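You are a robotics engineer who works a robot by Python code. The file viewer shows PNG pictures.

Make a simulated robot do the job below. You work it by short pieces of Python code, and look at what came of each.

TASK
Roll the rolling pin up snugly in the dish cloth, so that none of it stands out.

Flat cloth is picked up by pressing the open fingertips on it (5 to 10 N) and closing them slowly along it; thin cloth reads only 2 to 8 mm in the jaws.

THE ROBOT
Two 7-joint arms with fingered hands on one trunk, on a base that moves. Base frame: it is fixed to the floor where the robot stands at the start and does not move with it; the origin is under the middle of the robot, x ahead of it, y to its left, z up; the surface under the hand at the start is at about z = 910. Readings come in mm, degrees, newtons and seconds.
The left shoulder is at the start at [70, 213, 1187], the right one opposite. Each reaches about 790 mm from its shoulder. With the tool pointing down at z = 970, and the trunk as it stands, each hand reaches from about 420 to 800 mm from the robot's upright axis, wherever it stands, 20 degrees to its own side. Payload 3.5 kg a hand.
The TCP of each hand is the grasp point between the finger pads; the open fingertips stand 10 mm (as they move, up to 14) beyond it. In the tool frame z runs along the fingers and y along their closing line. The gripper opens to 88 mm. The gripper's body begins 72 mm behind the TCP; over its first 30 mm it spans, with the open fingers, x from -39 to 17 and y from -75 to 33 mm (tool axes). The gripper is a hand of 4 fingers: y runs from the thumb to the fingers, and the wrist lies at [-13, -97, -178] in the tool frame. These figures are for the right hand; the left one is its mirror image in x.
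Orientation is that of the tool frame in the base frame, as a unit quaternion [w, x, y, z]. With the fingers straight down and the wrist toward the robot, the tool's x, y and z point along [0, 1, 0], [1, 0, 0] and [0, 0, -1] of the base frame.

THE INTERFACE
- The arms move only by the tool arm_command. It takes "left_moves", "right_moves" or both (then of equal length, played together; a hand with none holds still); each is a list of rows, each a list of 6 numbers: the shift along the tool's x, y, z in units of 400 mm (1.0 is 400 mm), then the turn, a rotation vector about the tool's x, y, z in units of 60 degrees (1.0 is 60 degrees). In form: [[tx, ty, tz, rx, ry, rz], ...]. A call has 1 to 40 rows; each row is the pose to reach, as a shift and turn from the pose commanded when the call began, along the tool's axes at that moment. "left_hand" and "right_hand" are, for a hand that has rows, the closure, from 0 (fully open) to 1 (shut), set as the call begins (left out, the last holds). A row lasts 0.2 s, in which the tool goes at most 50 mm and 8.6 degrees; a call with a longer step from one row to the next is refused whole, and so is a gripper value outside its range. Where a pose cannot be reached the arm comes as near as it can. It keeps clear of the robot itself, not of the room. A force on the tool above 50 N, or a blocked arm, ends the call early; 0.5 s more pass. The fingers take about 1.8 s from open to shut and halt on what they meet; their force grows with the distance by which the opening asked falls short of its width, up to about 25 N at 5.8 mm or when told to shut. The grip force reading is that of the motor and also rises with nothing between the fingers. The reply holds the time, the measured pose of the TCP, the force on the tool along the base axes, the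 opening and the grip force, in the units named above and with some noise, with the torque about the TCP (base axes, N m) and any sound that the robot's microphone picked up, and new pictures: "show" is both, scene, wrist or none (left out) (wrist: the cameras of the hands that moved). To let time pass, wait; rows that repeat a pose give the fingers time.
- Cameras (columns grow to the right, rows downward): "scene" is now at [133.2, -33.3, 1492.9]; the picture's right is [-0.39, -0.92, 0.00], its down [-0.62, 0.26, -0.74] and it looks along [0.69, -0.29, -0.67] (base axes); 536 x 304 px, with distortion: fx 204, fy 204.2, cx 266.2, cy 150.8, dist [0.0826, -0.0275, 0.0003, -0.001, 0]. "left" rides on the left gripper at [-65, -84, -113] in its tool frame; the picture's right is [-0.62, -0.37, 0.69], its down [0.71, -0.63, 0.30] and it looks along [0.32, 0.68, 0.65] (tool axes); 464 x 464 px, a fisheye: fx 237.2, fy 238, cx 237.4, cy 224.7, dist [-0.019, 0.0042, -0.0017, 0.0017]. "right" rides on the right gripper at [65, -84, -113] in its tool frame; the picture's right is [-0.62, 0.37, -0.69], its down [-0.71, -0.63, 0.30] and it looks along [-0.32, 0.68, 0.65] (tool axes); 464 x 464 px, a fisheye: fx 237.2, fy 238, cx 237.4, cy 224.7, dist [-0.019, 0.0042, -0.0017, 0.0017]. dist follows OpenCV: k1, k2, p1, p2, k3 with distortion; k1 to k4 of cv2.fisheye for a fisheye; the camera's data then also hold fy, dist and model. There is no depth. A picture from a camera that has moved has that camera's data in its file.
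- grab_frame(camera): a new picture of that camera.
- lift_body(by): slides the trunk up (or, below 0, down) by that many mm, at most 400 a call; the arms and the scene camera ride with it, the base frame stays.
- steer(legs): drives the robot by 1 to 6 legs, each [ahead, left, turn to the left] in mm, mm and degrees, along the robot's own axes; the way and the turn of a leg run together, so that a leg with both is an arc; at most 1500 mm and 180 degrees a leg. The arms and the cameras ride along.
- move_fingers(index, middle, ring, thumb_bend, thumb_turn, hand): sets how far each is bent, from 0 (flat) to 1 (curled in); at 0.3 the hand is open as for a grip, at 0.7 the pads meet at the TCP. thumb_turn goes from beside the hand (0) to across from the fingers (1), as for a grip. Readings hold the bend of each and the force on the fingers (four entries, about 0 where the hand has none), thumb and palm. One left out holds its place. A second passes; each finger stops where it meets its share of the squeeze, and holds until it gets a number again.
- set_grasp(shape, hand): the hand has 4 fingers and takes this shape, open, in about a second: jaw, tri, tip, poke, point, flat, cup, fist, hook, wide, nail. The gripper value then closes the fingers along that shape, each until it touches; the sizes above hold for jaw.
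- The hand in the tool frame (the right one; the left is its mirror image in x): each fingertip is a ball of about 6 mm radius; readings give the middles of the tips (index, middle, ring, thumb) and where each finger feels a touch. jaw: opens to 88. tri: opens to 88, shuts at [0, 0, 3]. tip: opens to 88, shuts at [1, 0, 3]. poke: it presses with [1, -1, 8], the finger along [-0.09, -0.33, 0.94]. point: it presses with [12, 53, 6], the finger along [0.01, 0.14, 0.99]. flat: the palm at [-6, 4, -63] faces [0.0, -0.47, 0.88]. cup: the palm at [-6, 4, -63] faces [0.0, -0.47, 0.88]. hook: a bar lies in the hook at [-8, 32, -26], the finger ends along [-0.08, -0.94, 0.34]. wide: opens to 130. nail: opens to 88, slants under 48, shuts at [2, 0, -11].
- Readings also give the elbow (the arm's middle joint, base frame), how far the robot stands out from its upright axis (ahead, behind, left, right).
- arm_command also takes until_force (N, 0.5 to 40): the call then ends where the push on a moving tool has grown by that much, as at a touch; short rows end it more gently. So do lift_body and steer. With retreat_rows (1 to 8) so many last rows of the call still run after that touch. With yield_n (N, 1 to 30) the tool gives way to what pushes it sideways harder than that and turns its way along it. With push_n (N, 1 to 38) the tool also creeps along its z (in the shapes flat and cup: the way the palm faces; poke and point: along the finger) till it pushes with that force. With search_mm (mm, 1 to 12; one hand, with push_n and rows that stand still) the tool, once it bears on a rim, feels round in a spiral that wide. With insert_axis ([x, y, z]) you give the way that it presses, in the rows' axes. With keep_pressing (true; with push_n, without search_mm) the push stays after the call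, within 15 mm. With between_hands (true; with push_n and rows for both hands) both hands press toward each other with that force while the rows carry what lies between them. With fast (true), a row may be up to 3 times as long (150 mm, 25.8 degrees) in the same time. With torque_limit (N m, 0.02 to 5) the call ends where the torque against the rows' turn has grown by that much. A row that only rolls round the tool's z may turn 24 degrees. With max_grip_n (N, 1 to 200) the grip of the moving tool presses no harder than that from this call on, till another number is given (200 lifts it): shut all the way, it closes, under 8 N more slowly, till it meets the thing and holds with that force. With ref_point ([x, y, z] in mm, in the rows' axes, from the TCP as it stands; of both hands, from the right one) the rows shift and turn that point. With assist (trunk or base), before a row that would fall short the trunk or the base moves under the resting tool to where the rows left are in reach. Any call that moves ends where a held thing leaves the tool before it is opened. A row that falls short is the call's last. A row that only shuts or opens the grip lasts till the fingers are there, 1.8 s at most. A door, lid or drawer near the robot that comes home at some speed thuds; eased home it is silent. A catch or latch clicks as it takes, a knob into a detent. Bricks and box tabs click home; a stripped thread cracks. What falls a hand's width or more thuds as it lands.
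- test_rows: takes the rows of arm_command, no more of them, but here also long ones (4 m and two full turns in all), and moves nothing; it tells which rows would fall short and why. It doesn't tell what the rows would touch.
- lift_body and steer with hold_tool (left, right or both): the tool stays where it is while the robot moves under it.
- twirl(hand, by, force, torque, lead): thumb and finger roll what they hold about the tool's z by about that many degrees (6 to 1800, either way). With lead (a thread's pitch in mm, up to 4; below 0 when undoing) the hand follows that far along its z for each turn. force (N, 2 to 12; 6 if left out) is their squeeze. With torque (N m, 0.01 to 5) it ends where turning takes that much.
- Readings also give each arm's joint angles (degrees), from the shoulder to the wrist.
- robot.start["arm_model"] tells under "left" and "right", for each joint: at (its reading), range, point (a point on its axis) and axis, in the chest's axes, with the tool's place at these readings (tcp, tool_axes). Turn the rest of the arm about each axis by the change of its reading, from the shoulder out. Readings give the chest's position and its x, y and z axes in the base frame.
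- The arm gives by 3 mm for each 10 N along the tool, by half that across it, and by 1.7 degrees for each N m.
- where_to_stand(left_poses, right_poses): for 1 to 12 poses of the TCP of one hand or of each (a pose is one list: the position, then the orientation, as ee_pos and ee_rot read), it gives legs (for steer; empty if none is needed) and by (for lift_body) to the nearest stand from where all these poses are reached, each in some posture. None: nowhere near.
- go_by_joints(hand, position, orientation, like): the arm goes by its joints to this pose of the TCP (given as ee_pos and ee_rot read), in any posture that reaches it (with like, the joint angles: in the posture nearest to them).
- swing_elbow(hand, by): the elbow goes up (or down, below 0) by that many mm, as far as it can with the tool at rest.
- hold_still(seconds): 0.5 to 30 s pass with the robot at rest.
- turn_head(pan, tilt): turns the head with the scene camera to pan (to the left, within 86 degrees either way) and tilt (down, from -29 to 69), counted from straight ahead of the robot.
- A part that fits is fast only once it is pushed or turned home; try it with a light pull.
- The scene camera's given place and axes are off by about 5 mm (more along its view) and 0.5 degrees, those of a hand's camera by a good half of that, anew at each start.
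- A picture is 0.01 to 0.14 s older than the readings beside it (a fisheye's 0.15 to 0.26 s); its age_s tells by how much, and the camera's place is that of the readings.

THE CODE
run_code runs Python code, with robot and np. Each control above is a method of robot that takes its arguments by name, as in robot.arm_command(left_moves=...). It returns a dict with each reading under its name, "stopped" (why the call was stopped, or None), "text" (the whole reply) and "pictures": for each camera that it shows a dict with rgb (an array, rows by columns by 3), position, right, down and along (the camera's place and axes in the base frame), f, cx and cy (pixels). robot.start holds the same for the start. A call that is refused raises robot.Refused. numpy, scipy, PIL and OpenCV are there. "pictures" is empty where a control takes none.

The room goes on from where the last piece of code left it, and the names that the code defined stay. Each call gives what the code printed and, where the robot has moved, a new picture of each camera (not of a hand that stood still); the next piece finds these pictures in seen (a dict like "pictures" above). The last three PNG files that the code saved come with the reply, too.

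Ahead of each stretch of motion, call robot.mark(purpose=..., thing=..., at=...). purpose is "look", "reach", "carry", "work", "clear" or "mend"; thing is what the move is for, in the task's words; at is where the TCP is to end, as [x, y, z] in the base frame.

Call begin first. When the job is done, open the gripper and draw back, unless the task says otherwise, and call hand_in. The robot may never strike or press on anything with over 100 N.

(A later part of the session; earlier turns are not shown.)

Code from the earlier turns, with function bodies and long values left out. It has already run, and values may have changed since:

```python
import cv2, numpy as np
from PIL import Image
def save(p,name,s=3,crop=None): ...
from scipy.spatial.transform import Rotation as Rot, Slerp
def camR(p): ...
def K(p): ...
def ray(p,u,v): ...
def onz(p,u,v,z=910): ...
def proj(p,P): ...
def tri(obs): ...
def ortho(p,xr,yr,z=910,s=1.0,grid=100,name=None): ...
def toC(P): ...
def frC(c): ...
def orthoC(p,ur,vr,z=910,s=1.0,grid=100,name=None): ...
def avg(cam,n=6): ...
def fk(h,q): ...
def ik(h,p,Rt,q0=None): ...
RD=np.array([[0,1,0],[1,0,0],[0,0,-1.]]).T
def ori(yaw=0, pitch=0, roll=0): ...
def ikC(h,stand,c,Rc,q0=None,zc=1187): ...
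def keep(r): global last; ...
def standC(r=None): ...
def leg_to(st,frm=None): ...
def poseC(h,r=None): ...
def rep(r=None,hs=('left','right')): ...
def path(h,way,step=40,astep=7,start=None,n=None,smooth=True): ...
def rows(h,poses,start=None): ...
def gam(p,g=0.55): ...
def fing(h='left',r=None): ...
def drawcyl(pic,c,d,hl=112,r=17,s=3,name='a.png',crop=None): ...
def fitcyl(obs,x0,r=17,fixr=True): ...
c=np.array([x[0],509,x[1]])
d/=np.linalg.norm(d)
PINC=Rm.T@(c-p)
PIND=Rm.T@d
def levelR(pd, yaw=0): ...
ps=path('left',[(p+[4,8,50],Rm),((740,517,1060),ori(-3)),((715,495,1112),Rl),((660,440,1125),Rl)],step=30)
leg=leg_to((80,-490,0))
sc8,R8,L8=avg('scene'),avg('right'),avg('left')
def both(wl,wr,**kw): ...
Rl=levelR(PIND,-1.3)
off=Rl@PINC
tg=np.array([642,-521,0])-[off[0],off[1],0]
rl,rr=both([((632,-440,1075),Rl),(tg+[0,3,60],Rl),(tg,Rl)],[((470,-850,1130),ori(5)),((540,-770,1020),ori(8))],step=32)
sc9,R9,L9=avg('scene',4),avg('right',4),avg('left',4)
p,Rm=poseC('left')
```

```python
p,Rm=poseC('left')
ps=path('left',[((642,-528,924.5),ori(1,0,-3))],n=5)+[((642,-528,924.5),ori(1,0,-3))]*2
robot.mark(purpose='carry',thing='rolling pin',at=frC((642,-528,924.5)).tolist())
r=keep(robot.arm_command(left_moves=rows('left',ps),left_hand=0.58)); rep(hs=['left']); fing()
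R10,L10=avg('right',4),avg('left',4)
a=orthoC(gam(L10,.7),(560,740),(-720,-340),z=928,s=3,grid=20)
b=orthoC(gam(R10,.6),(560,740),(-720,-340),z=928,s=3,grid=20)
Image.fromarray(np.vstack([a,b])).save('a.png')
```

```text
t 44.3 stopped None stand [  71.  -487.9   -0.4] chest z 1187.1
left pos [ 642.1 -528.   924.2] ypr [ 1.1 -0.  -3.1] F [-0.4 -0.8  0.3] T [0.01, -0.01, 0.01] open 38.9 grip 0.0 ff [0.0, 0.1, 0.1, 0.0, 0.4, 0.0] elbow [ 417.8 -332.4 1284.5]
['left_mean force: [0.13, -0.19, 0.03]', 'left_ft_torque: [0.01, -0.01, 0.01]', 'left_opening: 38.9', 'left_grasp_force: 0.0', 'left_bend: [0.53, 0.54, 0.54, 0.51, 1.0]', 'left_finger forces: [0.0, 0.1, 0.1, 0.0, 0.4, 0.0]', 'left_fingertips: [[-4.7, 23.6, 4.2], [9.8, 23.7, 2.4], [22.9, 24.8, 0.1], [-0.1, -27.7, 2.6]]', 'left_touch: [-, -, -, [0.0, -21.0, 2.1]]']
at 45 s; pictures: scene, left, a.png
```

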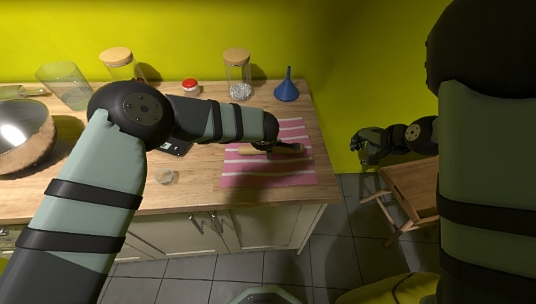

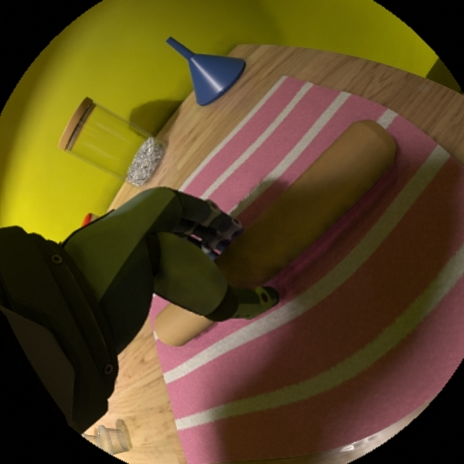

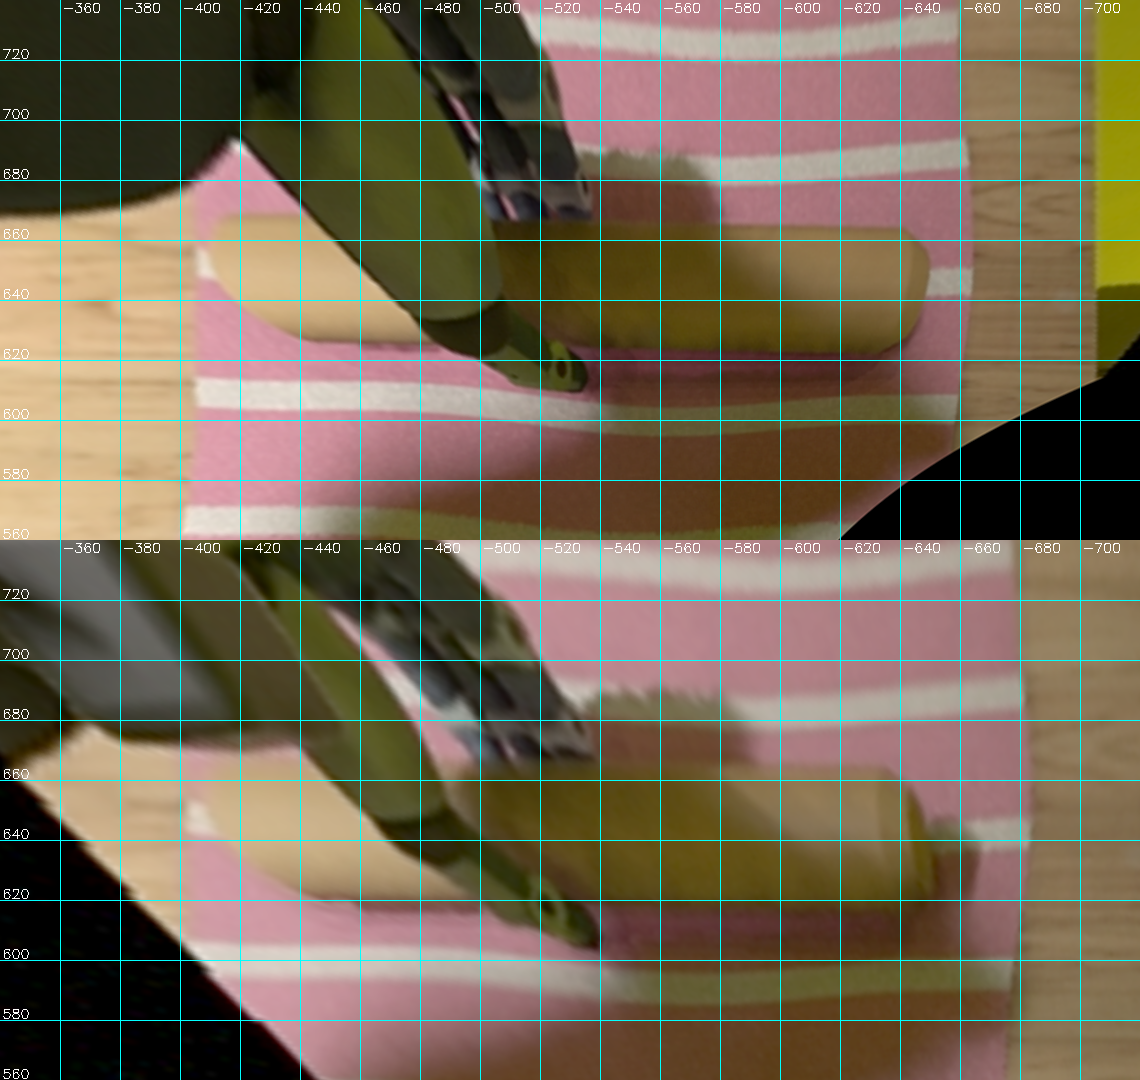

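```python
p,Rm=poseC('left')
RL,RR=ori(-4,0,-3),ori(4,0,3)
robot.mark(purpose='clear',thing='rolling pin',at=frC(p+[0,0,45]).tolist())
ps=[(p+[0,0,z],Rm) for z in (0.5,3,10,24,42)]
r=keep(robot.arm_command(left_moves=rows('left',ps),left_hand=0.42))
rl,rr=both([((600,-475,980),ori(-2,0,-3)),((552,-430,945),RL)],[((543,-680,985),ori(6,0,2)),((547,-626,945),RR)],step=25)
print(len(rl),robot.test_rows(left_moves=rl,right_moves=rr)['text'])
robot.mark(purpose='reach',thing='dish cloth',at=frC((552,-430,921)).tolist())
r=keep(robot.arm_command(left_moves=rl,right_moves=rr,left_hand=0.6,right_hand=0.6)); rep(); fing(); fing('right')
R11,L11=avg('right',4),avg('left',4)
a=orthoC(gam(L11,.7),(470,700),(-720,-340),z=911,s=2.6,grid=20)
b=orthoC(gam(R11,.6),(470,700),(-720,-340),z=911,s=2.6,grid=20)
Image.fromarray(np.vstack([a,b])).save('a.png')
```

```text
10 every row is in reach
left fingertips at the last pose, as now bent (base frame): [[387.0, -617.0, 941.0], [393.0, -604.0, 942.0], [400.0, -592.0, 944.0], [332.0, -586.0, 942.0]]
right fingertips at the last pose, as now bent (base frame): [[310.0, -782.0, 943.0], [306.0, -796.0, 943.0], [303.0, -809.0, 945.0], [264.0, -773.0, 943.0]]
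t 50.0 stopped None stand [  71.  -487.9   -0.4] chest z 1185.4
left pos [ 552.3 -430.4  945.9] ypr [-3.8  0.1 -2.9] F [ 0.4  0.1 -0.2] T [-0.02, -0.02, -0.01] open 34.6 grip 0.2 ff [0.0, 0.0, 0.0, 0.0, 0.0, 0.0] elbow [ 397.6 -233.9 1340.1]
right pos [ 547.9 -625.7  945.9] ypr [ 4.2 -0.   2.9] F [ 0.1  0.  -1. ] T [-0.0, 0.01, 0.02] open 34.7 grip 0.1 ff [0.0, 0.1, 0.0, 0.1, 0.0, 0.1] elbow [ 342.3 -644.2 1397.4]
['left_ft_torque: [-0.03, -0.01, -0.01]', 'left_opening: 34.6', 'left_grasp_force: 0.2', 'left_bend: [0.54, 0.54, 0.54, 0.53, 1.0]', 'left_finger forces: [0.0, 0.0, 0.0, 0.0, 0.0, 0.0]', 'left_fingertips: [[-5.5, 23.5, 3.7], [9.0, 23.4, 3.0], [23.4, 25.2, 0.1], [-0.5, -24.5, 1.7]]']
['right_ft_torque: [0.0, 0.01, 0.02]', 'right_opening: 34.7', 'right_grasp_force: 0.1', 'right_bend: [0.54, 0.54, 0.54, 0.54, 1.0]', 'right_finger forces: [0.0, 0.1, 0.0, 0.1, 0.0, 0.1]', 'right_fingertips: [[5.1, 23.2, 2.2], [-9.2, 23.1, 2.7], [-23.9, 23.3, -0.3], [0.2, -24.1, 3.0]]']
at 50 s; pictures: scene, right, left, a.png
```

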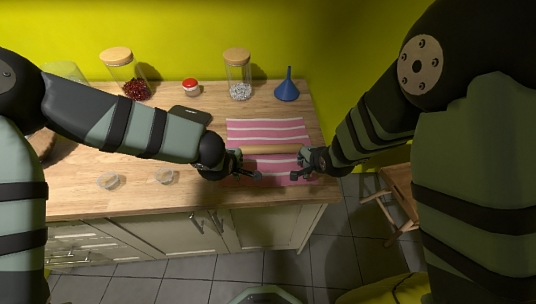

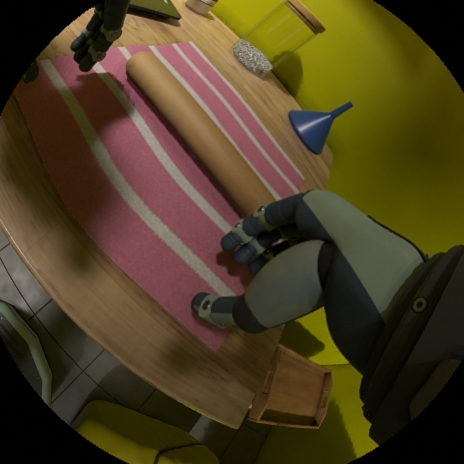

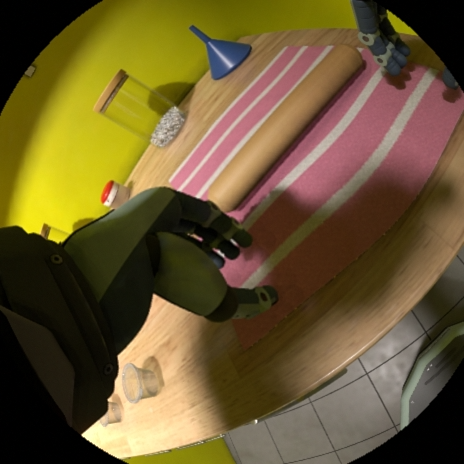

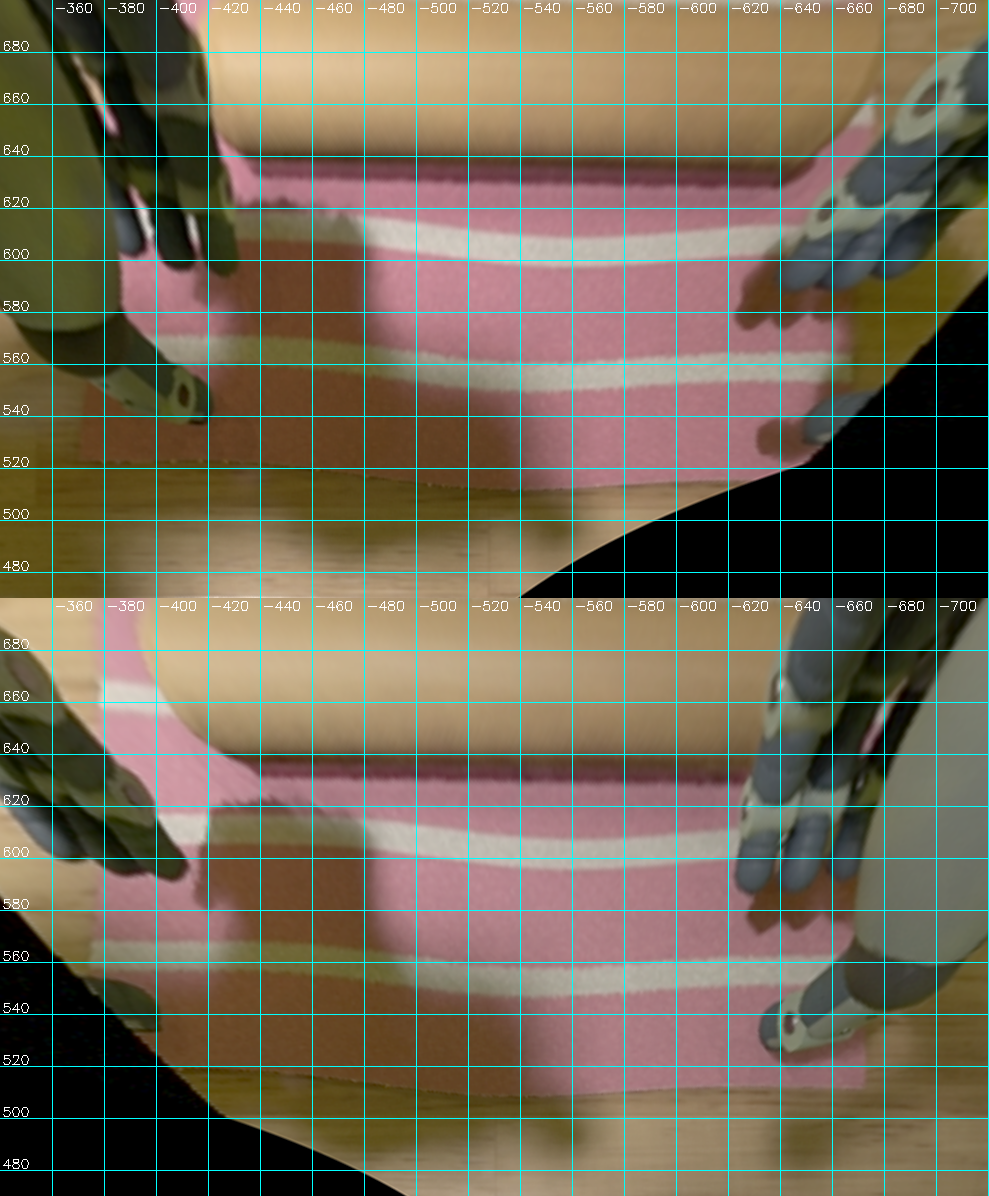

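```python
rl,rr=both([((555,-430,923),RL)],[((547.5,-626,923),RR)],step=10)
r=keep(robot.arm_command(left_moves=rl,right_moves=rr)); rep()
z6=[[0]*6]
robot.mark(purpose='work',thing='dish cloth',at=frC((555,-430,919)).tolist())
r=keep(robot.arm_command(left_moves=z6*5,right_moves=z6*5,push_n=7,keep_pressing=True)); rep(); fing(); fing('right')
```

```text
t 51.2 stopped None stand [  71.  -487.9   -0.4] chest z 1185.8
left pos [ 553.7 -430.1  923. ] ypr [-3.8 -0.1 -2.9] F [1.1 0.1 0. ] T [0.02, -0.02, 0.0] open 34.6 grip 0.0 ff [0.0, 0.0, 0.0, 0.0, 0.0, 0.0] elbow [ 408.  -230.7 1318.2]
right pos [ 547.  -625.4  924. ] ypr [ 4.1 -0.   2.9] F [0.2 0.8 0.1] T [-0.03, -0.0, -0.01] open 34.7 grip 0.0 ff [0.0, 0.0, 0.1, 0.0, 0.0, 0.0] elbow [ 359.5 -643.3 1382.8]
t 52.4 stopped None stand [  71.  -487.9   -0.4] chest z 1186.7
left pos [ 555.3 -430.2  920.2] ypr [-3.9  0.3 -3. ] F [ 0.2 -0.7  8.6] T [0.06, 0.06, -0.02] open 33.7 grip 0.1 ff [0.0, 0.0, 0.0, 0.0, 0.1, 0.0] elbow [ 410.1 -236.2 1316.6]
right pos [ 546.8 -625.9  920. ] ypr [3.7 0.1 3.1] F [0.8 0.2 8.2] T [-0.04, 0.06, -0.04] open 35.2 grip 0.0 ff [0.0, 0.0, 0.0, 0.1, 0.0, 0.0] elbow [ 361.5 -639.6 1378.7]
['left_mean force: [0.24, 0.27, 5.74]', 'left_ft_torque: [0.08, 0.03, -0.02]', 'left_opening: 33.7', 'left_grasp_force: 0.1', 'left_bend: [0.54, 0.55, 0.54, 0.55, 1.0]', 'left_finger forces: [0.0, 0.0, 0.0, 0.0, 0.1, 0.0]', 'left_fingertips: [[-4.7, 23.8, 3.6], [9.0, 23.4, 3.0], [23.4, 25.2, 0.1], [0.3, -24.2, 2.5]]']
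['right_mean force: [-0.08, -0.01, 4.38]', 'right_ft_torque: [-0.02, 0.07, -0.04]', 'right_opening: 35.2', 'right_grasp_force: 0.0', 'right_bend: [0.54, 0.55, 0.54, 0.54, 1.0]', 'right_finger forces: [0.0, 0.0, 0.0, 0.1, 0.0, 0.0]', 'right_fingertips: [[5.1, 23.2, 2.2], [-9.2, 23.1, 2.7], [-23.9, 23.3, -0.3], [0.3, -25.3, 2.2]]']
at 52 s; pictures: scene, right, left
```

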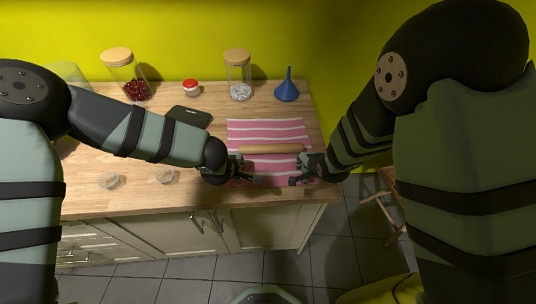

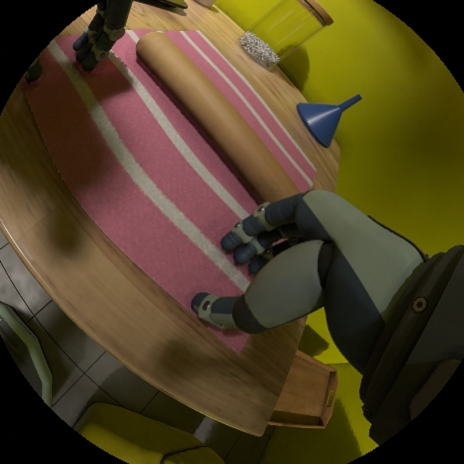

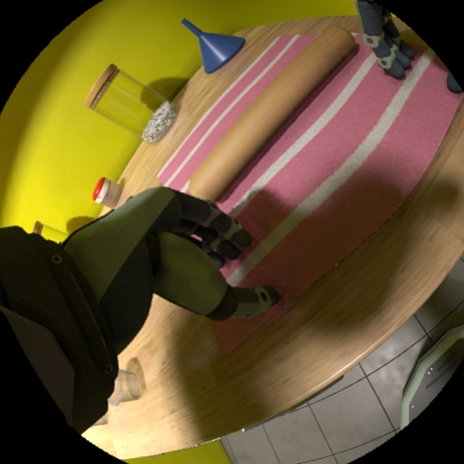

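```python
r=keep(robot.arm_command(left_moves=z6*10,right_moves=z6*10,push_n=7,left_hand=1.0,right_hand=1.0,max_grip_n=7.5)); rep(); fing(); fing('right')
R12,L12=avg('right',4),avg('left',4)
save(gam(L12,.6),'a.png',3,(120,20,464,380)); save(gam(R12,.6),'b.png',3,(0,20,344,380))
```

```text
t 54.9 stopped None stand [  71.  -487.9   -0.4] chest z 1186.5
left pos [ 554.2 -429.1  921.3] ypr [-3.8 -0.  -3. ] F [-1.5 -0.6  4.8] T [0.01, 0.04, 0.04] open 0.0 grip 7.9 ff [0.1, 0.0, 0.0, 0.0, 0.1, 0.1] elbow [ 408.1 -232.2 1317.7]
right pos [ 547.1 -625.   920.5] ypr [ 3.8 -0.   3.3] F [-1.1  0.   7.4] T [0.01, 0.11, -0.05] open 0.0 grip 7.4 ff [0.0, 0.0, 0.0, 0.1, 0.0, 0.0] elbow [ 363.  -644.2 1376.8]
['left_mean force: [-0.94, -0.12, 7.33]', 'left_ft_torque: [0.02, 0.03, 0.04]', 'left_opening: 0.0', 'left_grasp_force: 7.9', 'left_bend: [0.7, 0.71, 0.72, 0.7, 1.0]', 'left_finger forces: [0.1, 0.0, 0.0, 0.0, 0.1, 0.1]', 'left_fingertips: [[-4.6, 1.1, 2.2], [8.6, 1.9, 3.1], [21.9, -1.5, 0.3], [0.9, -9.9, 3.2]]']
['right_mean force: [-0.08, 0.54, 7.54]', 'right_ft_torque: [0.05, 0.1, -0.05]', 'right_opening: 0.0', 'right_grasp_force: 7.4', 'right_bend: [0.7, 0.71, 0.72, 0.7, 1.0]', 'right_finger forces: [0.0, 0.0, 0.0, 0.1, 0.0, 0.0]', 'right_fingertips: [[5.6, 0.8, 3.4], [-8.6, 2.1, 3.3], [-22.8, -2.0, 2.1], [-0.7, -10.9, 2.5]]']
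at 55 s; pictures: scene, right, left, a.png, b.png
```

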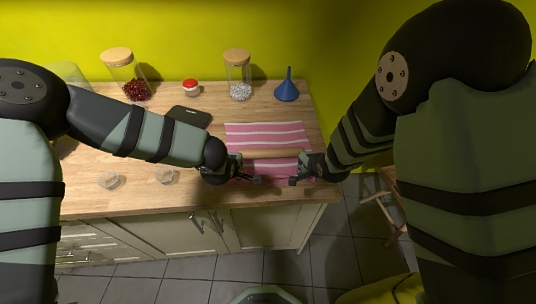

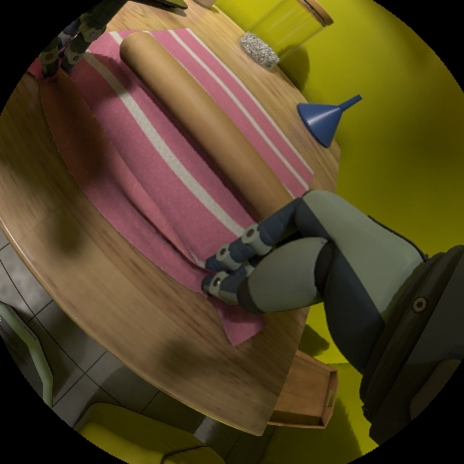

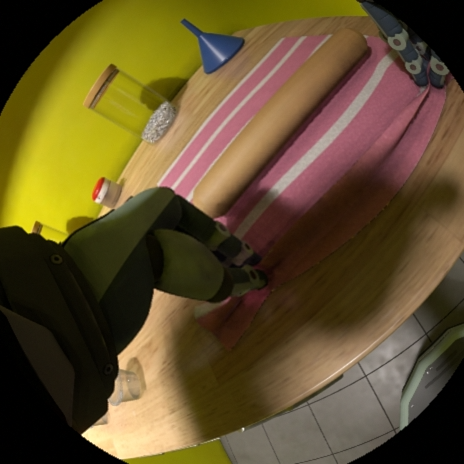

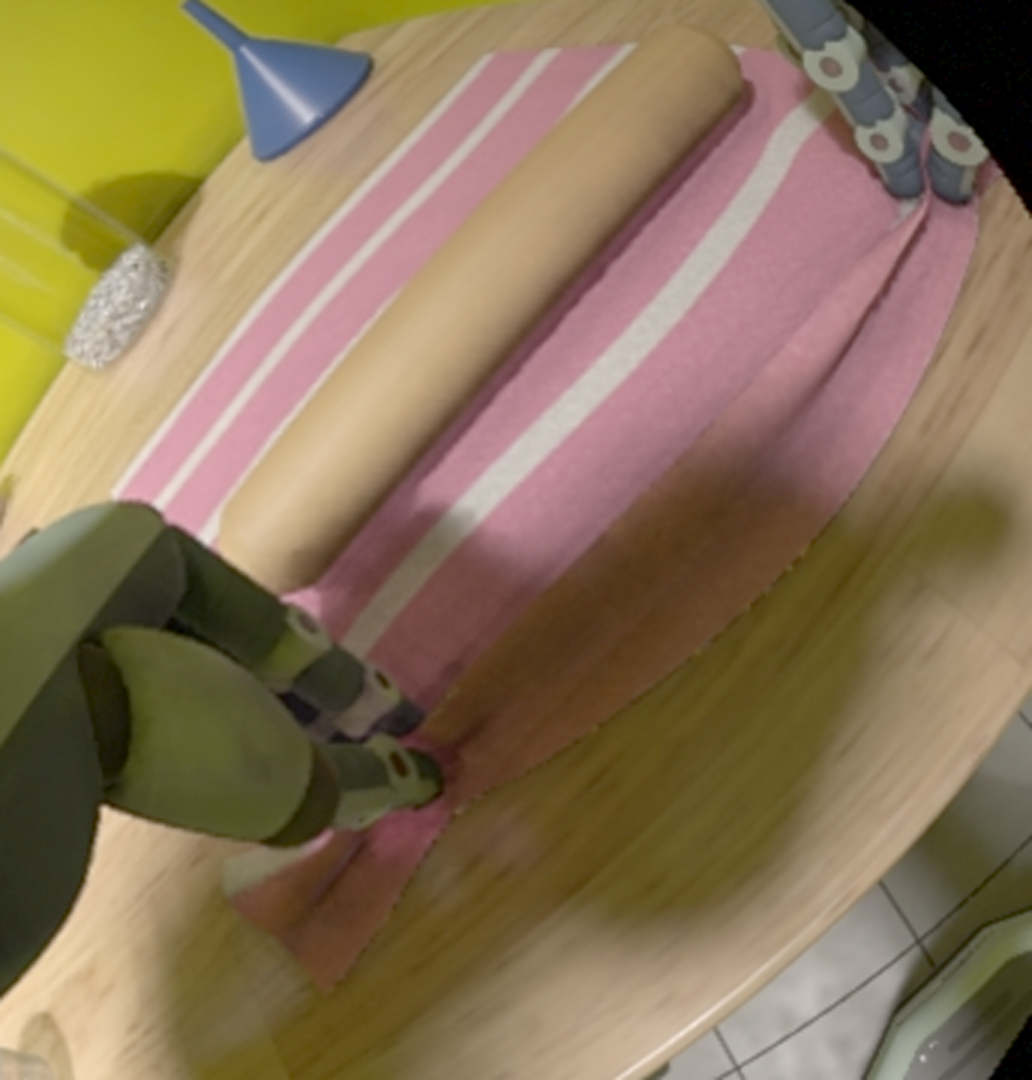

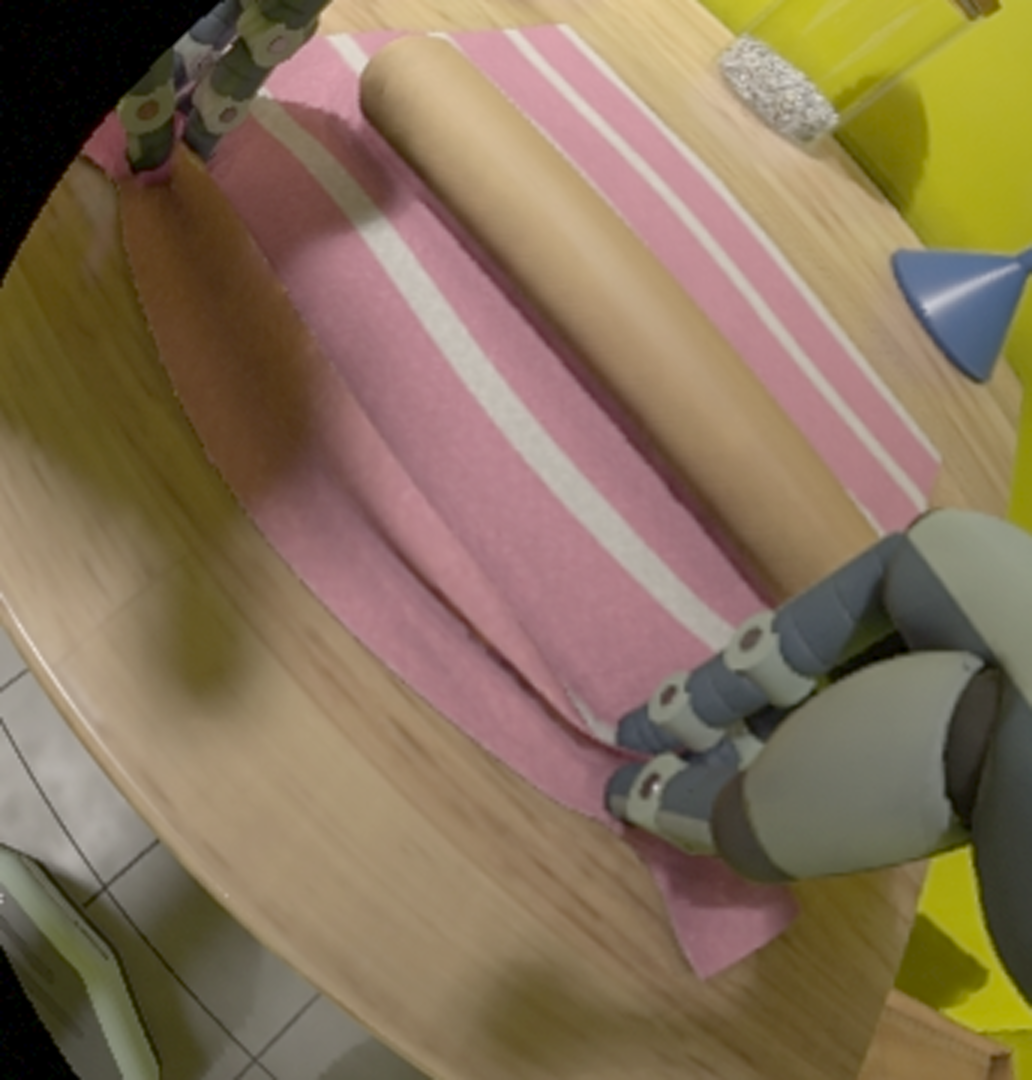

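```python
a=orthoC(gam(L12,.7),(500,700),(-720,-340),z=928,s=2.6,grid=20)
b=orthoC(gam(R12,.6),(500,700),(-720,-340),z=928,s=2.6,grid=20)
Image.fromarray(np.vstack([a,b])).save('a.png')
```

```text
at 55 s; pictures: a.png
```

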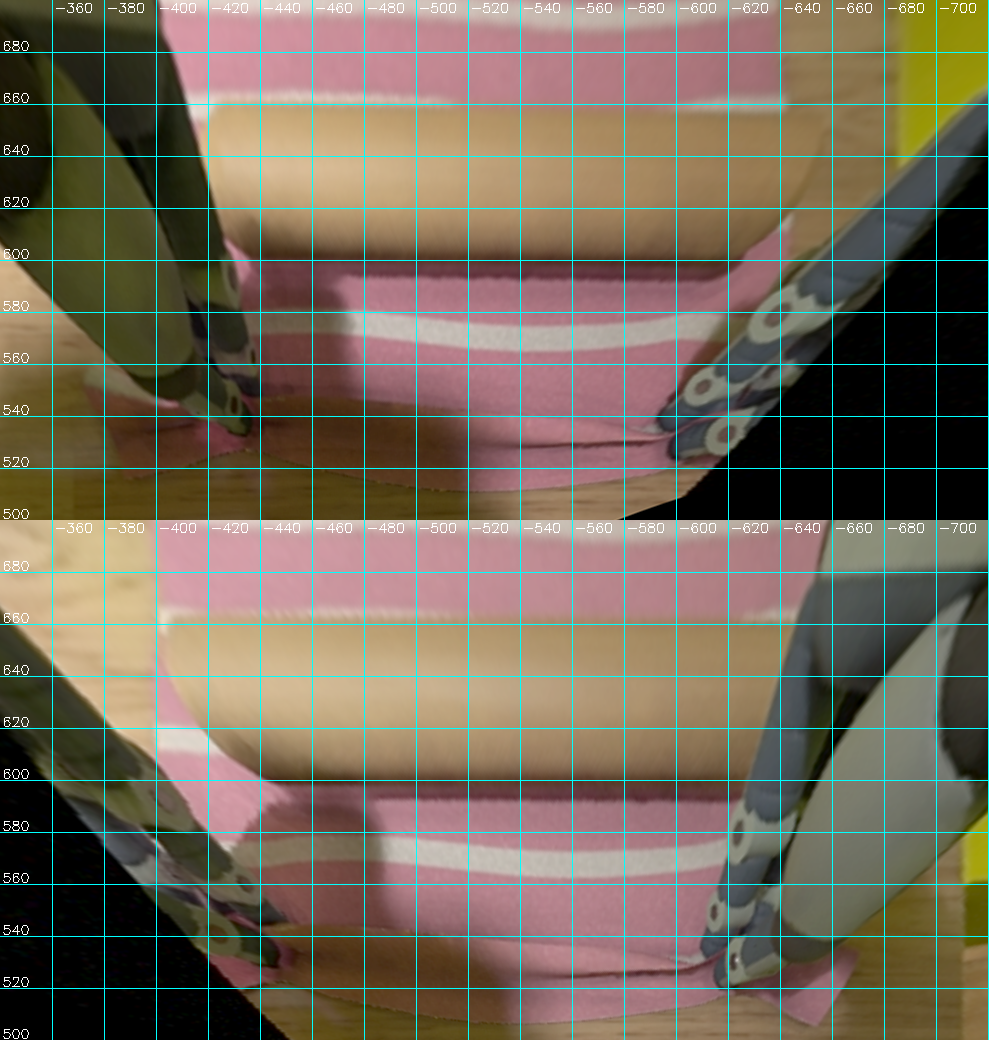

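```python
rel=[(-76,5),(-62,28),(-40,42),(-15,45),(8,38),(26,22)]
wl=[((628.5+a+4.5+(1 if i==0 else 0),-429,928+b+3+2),RL) for i,(a,b) in enumerate(rel)]
wr=[((626+a+4.5-(4 if i==0 else 2 if i==1 else 0),-626,928+b+3+2),RR) for i,(a,b) in enumerate(rel)]
rl,rr=both(wl,wr,step=13)
print(len(rl))
robot.mark(purpose='work',thing='dish cloth',at=frC(wl[-1][0]).tolist())
r=keep(robot.arm_command(left_moves=rl,right_moves=rr,left_hand=1.0,right_hand=1.0,max_grip_n=15)); rep(); fing(); fing('right')
def look(n=4):
    global Lp,Rp,Sp
    Rp,Lp,Sp=avg('right',n),avg('left',n),avg('scene',n)
    save(gam(Lp,.6),'a.png',3,(120,20,464,400)); save(gam(Rp,.6),'b.png',3,(0,20,344,400)); save(gam(Sp,.7),'c.png',7,(190,85,345,205))
look()
```

```text
16
t 58.7 stopped None stand [  71.  -487.9   -0.4] chest z 1188.1
left pos [ 658.6 -430.6  953.5] ypr [-4.3 -0.2 -3. ] F [-0.2 -3.   1.5] T [-0.0, 0.01, 0.0] open 0.0 grip 15.3 ff [0.0, 0.0, 0.0, 0.0, 0.0, 0.0] elbow [ 414.  -241.5 1309.4]
right pos [ 657.2 -626.8  953.7] ypr [3.8 0.  3.1] F [0.8 1.5 2. ] T [0.03, -0.02, 0.02] open 0.0 grip 14.9 ff [0.0, 0.0, 0.0, 0.0, 0.0, 0.0] elbow [ 373.9 -659.7 1367.5]
['left_ft_torque: [0.0, 0.01, 0.0]', 'left_opening: 0.0', 'left_grasp_force: 15.3', 'left_bend: [0.71, 0.71, 0.72, 0.7, 1.0]', 'left_finger forces: [0.0, 0.0, 0.0, 0.0, 0.0, 0.0]', 'left_fingertips: [[-5.9, 0.3, 2.5], [8.5, -0.9, 3.0], [21.9, -1.5, 0.3], [0.3, -7.1, 3.0]]']
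['right_ft_torque: [0.02, -0.03, 0.02]', 'right_opening: 0.0', 'right_grasp_force: 14.9', 'right_bend: [0.7, 0.71, 0.72, 0.7, 1.0]', 'right_finger forces: [0.0, 0.0, 0.0, 0.0, 0.0, 0.0]', 'right_fingertips: [[5.6, 0.8, 3.4], [-9.9, 1.7, 2.3], [-22.8, -2.0, 2.1], [-0.2, -7.1, 3.6]]']
at 59 s; pictures: scene, right, left, a.png, b.png, c.png
```

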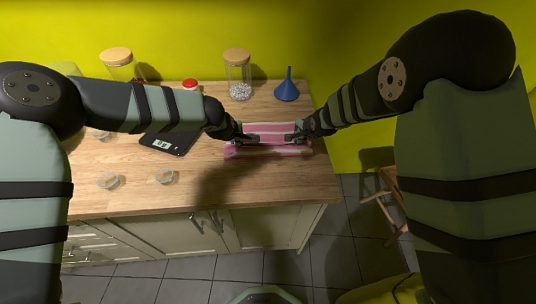

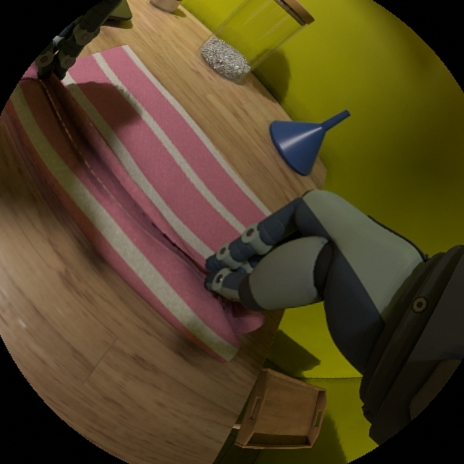

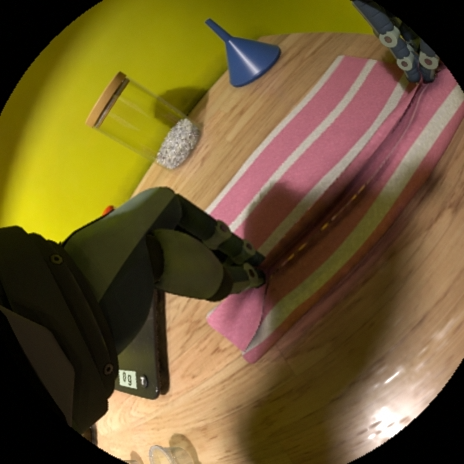

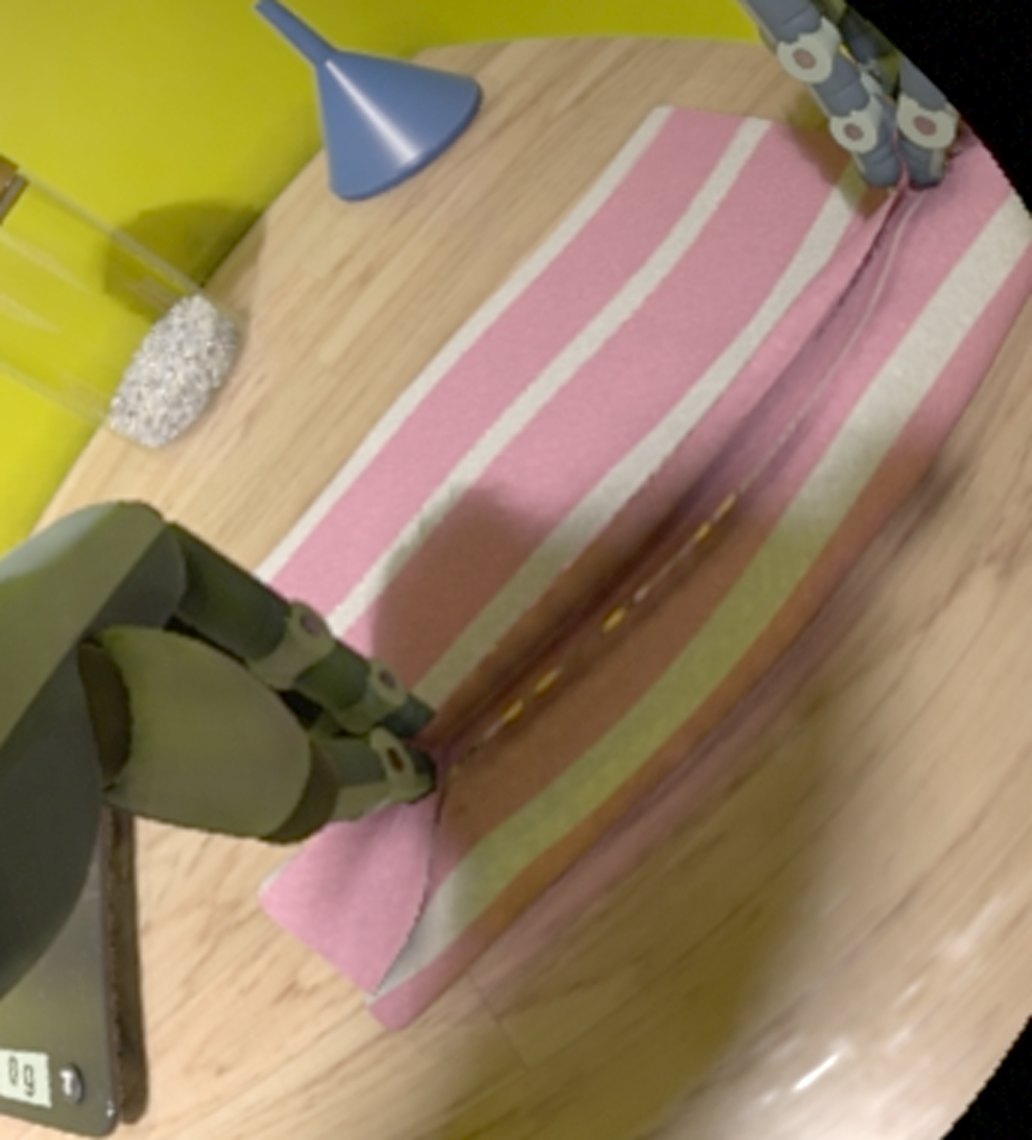

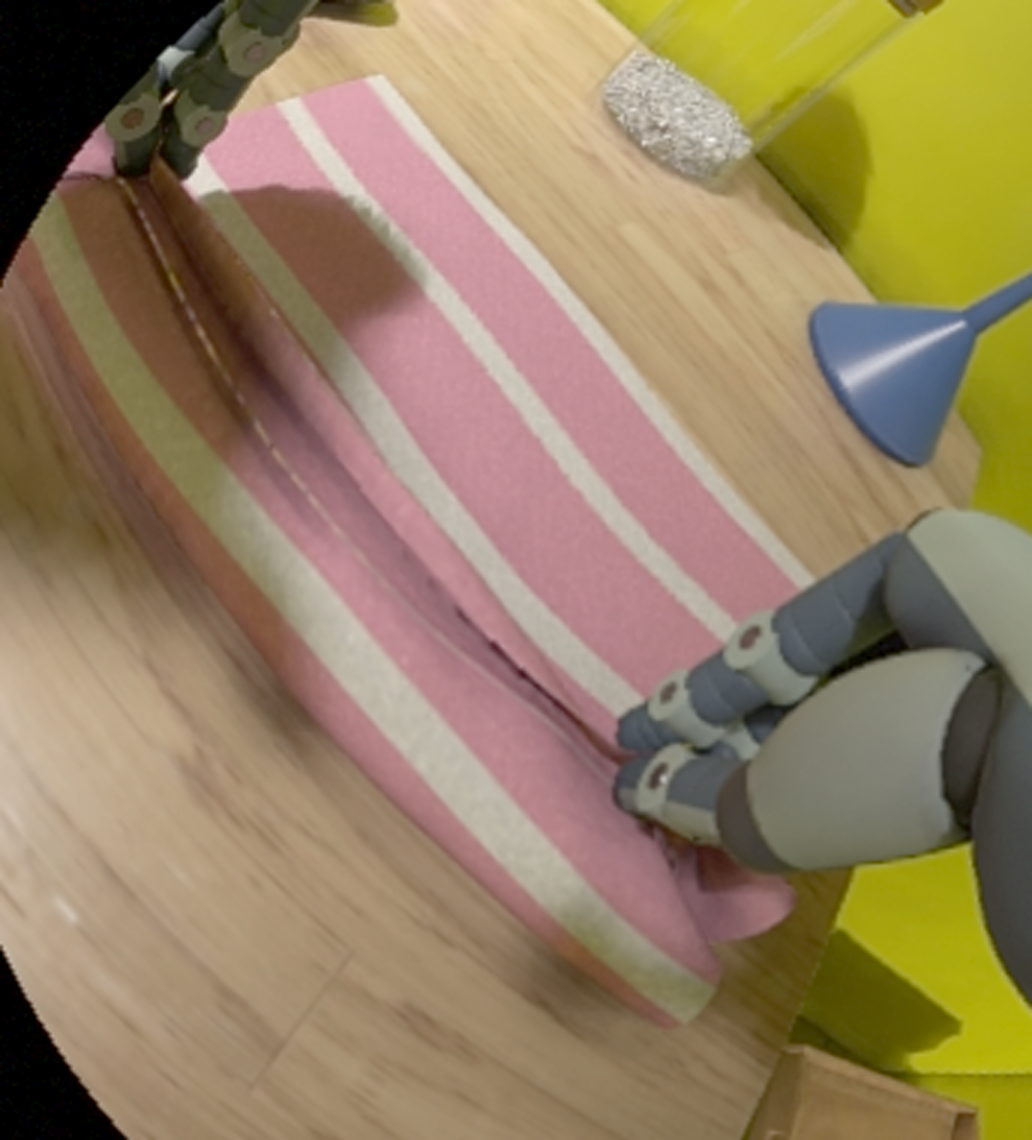

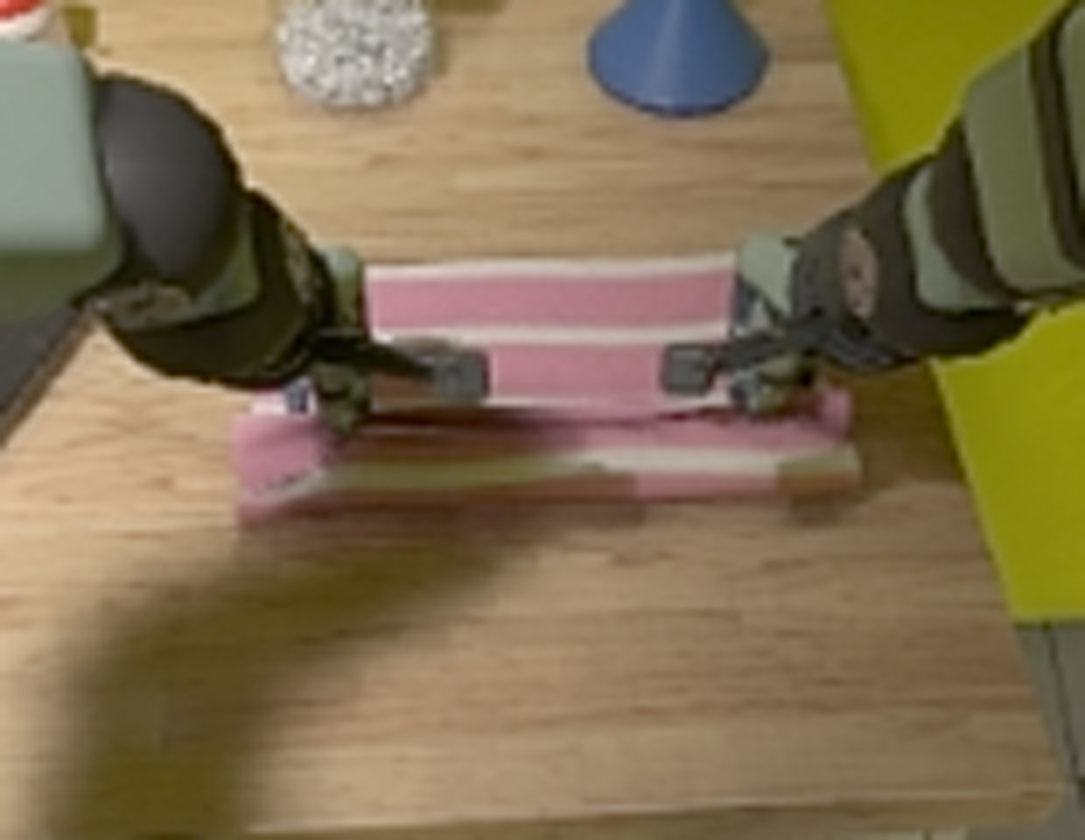

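```python
def lookO(z=935,ur=(560,830),s=2.6,name='a.png'):
    a=orthoC(gam(Lp,.6),ur,(-720,-340),z=z,s=s,grid=20)
    b=orthoC(gam(Rp,.6),ur,(-720,-340),z=z,s=s,grid=20)
    Image.fromarray(np.vstack([a,b])).save(name)
lookO(930,(570,740),3.4); lookO(911,(600,830),2.6,'b.png')
print(toC(Lp['position']),toC(Rp['position']),toC(Sp['position']))
orthoC(gam(Sp,.7),(560,830),(-720,-340),z=930,s=2.6,grid=20,name='c.png');
```

```text
[ 570.8 -481.2 1068.8] [ 569.8 -573.9 1069.2] [ 206.7 -488.8 1478.1]
at 59 s; pictures: a.png, b.png, c.png
```

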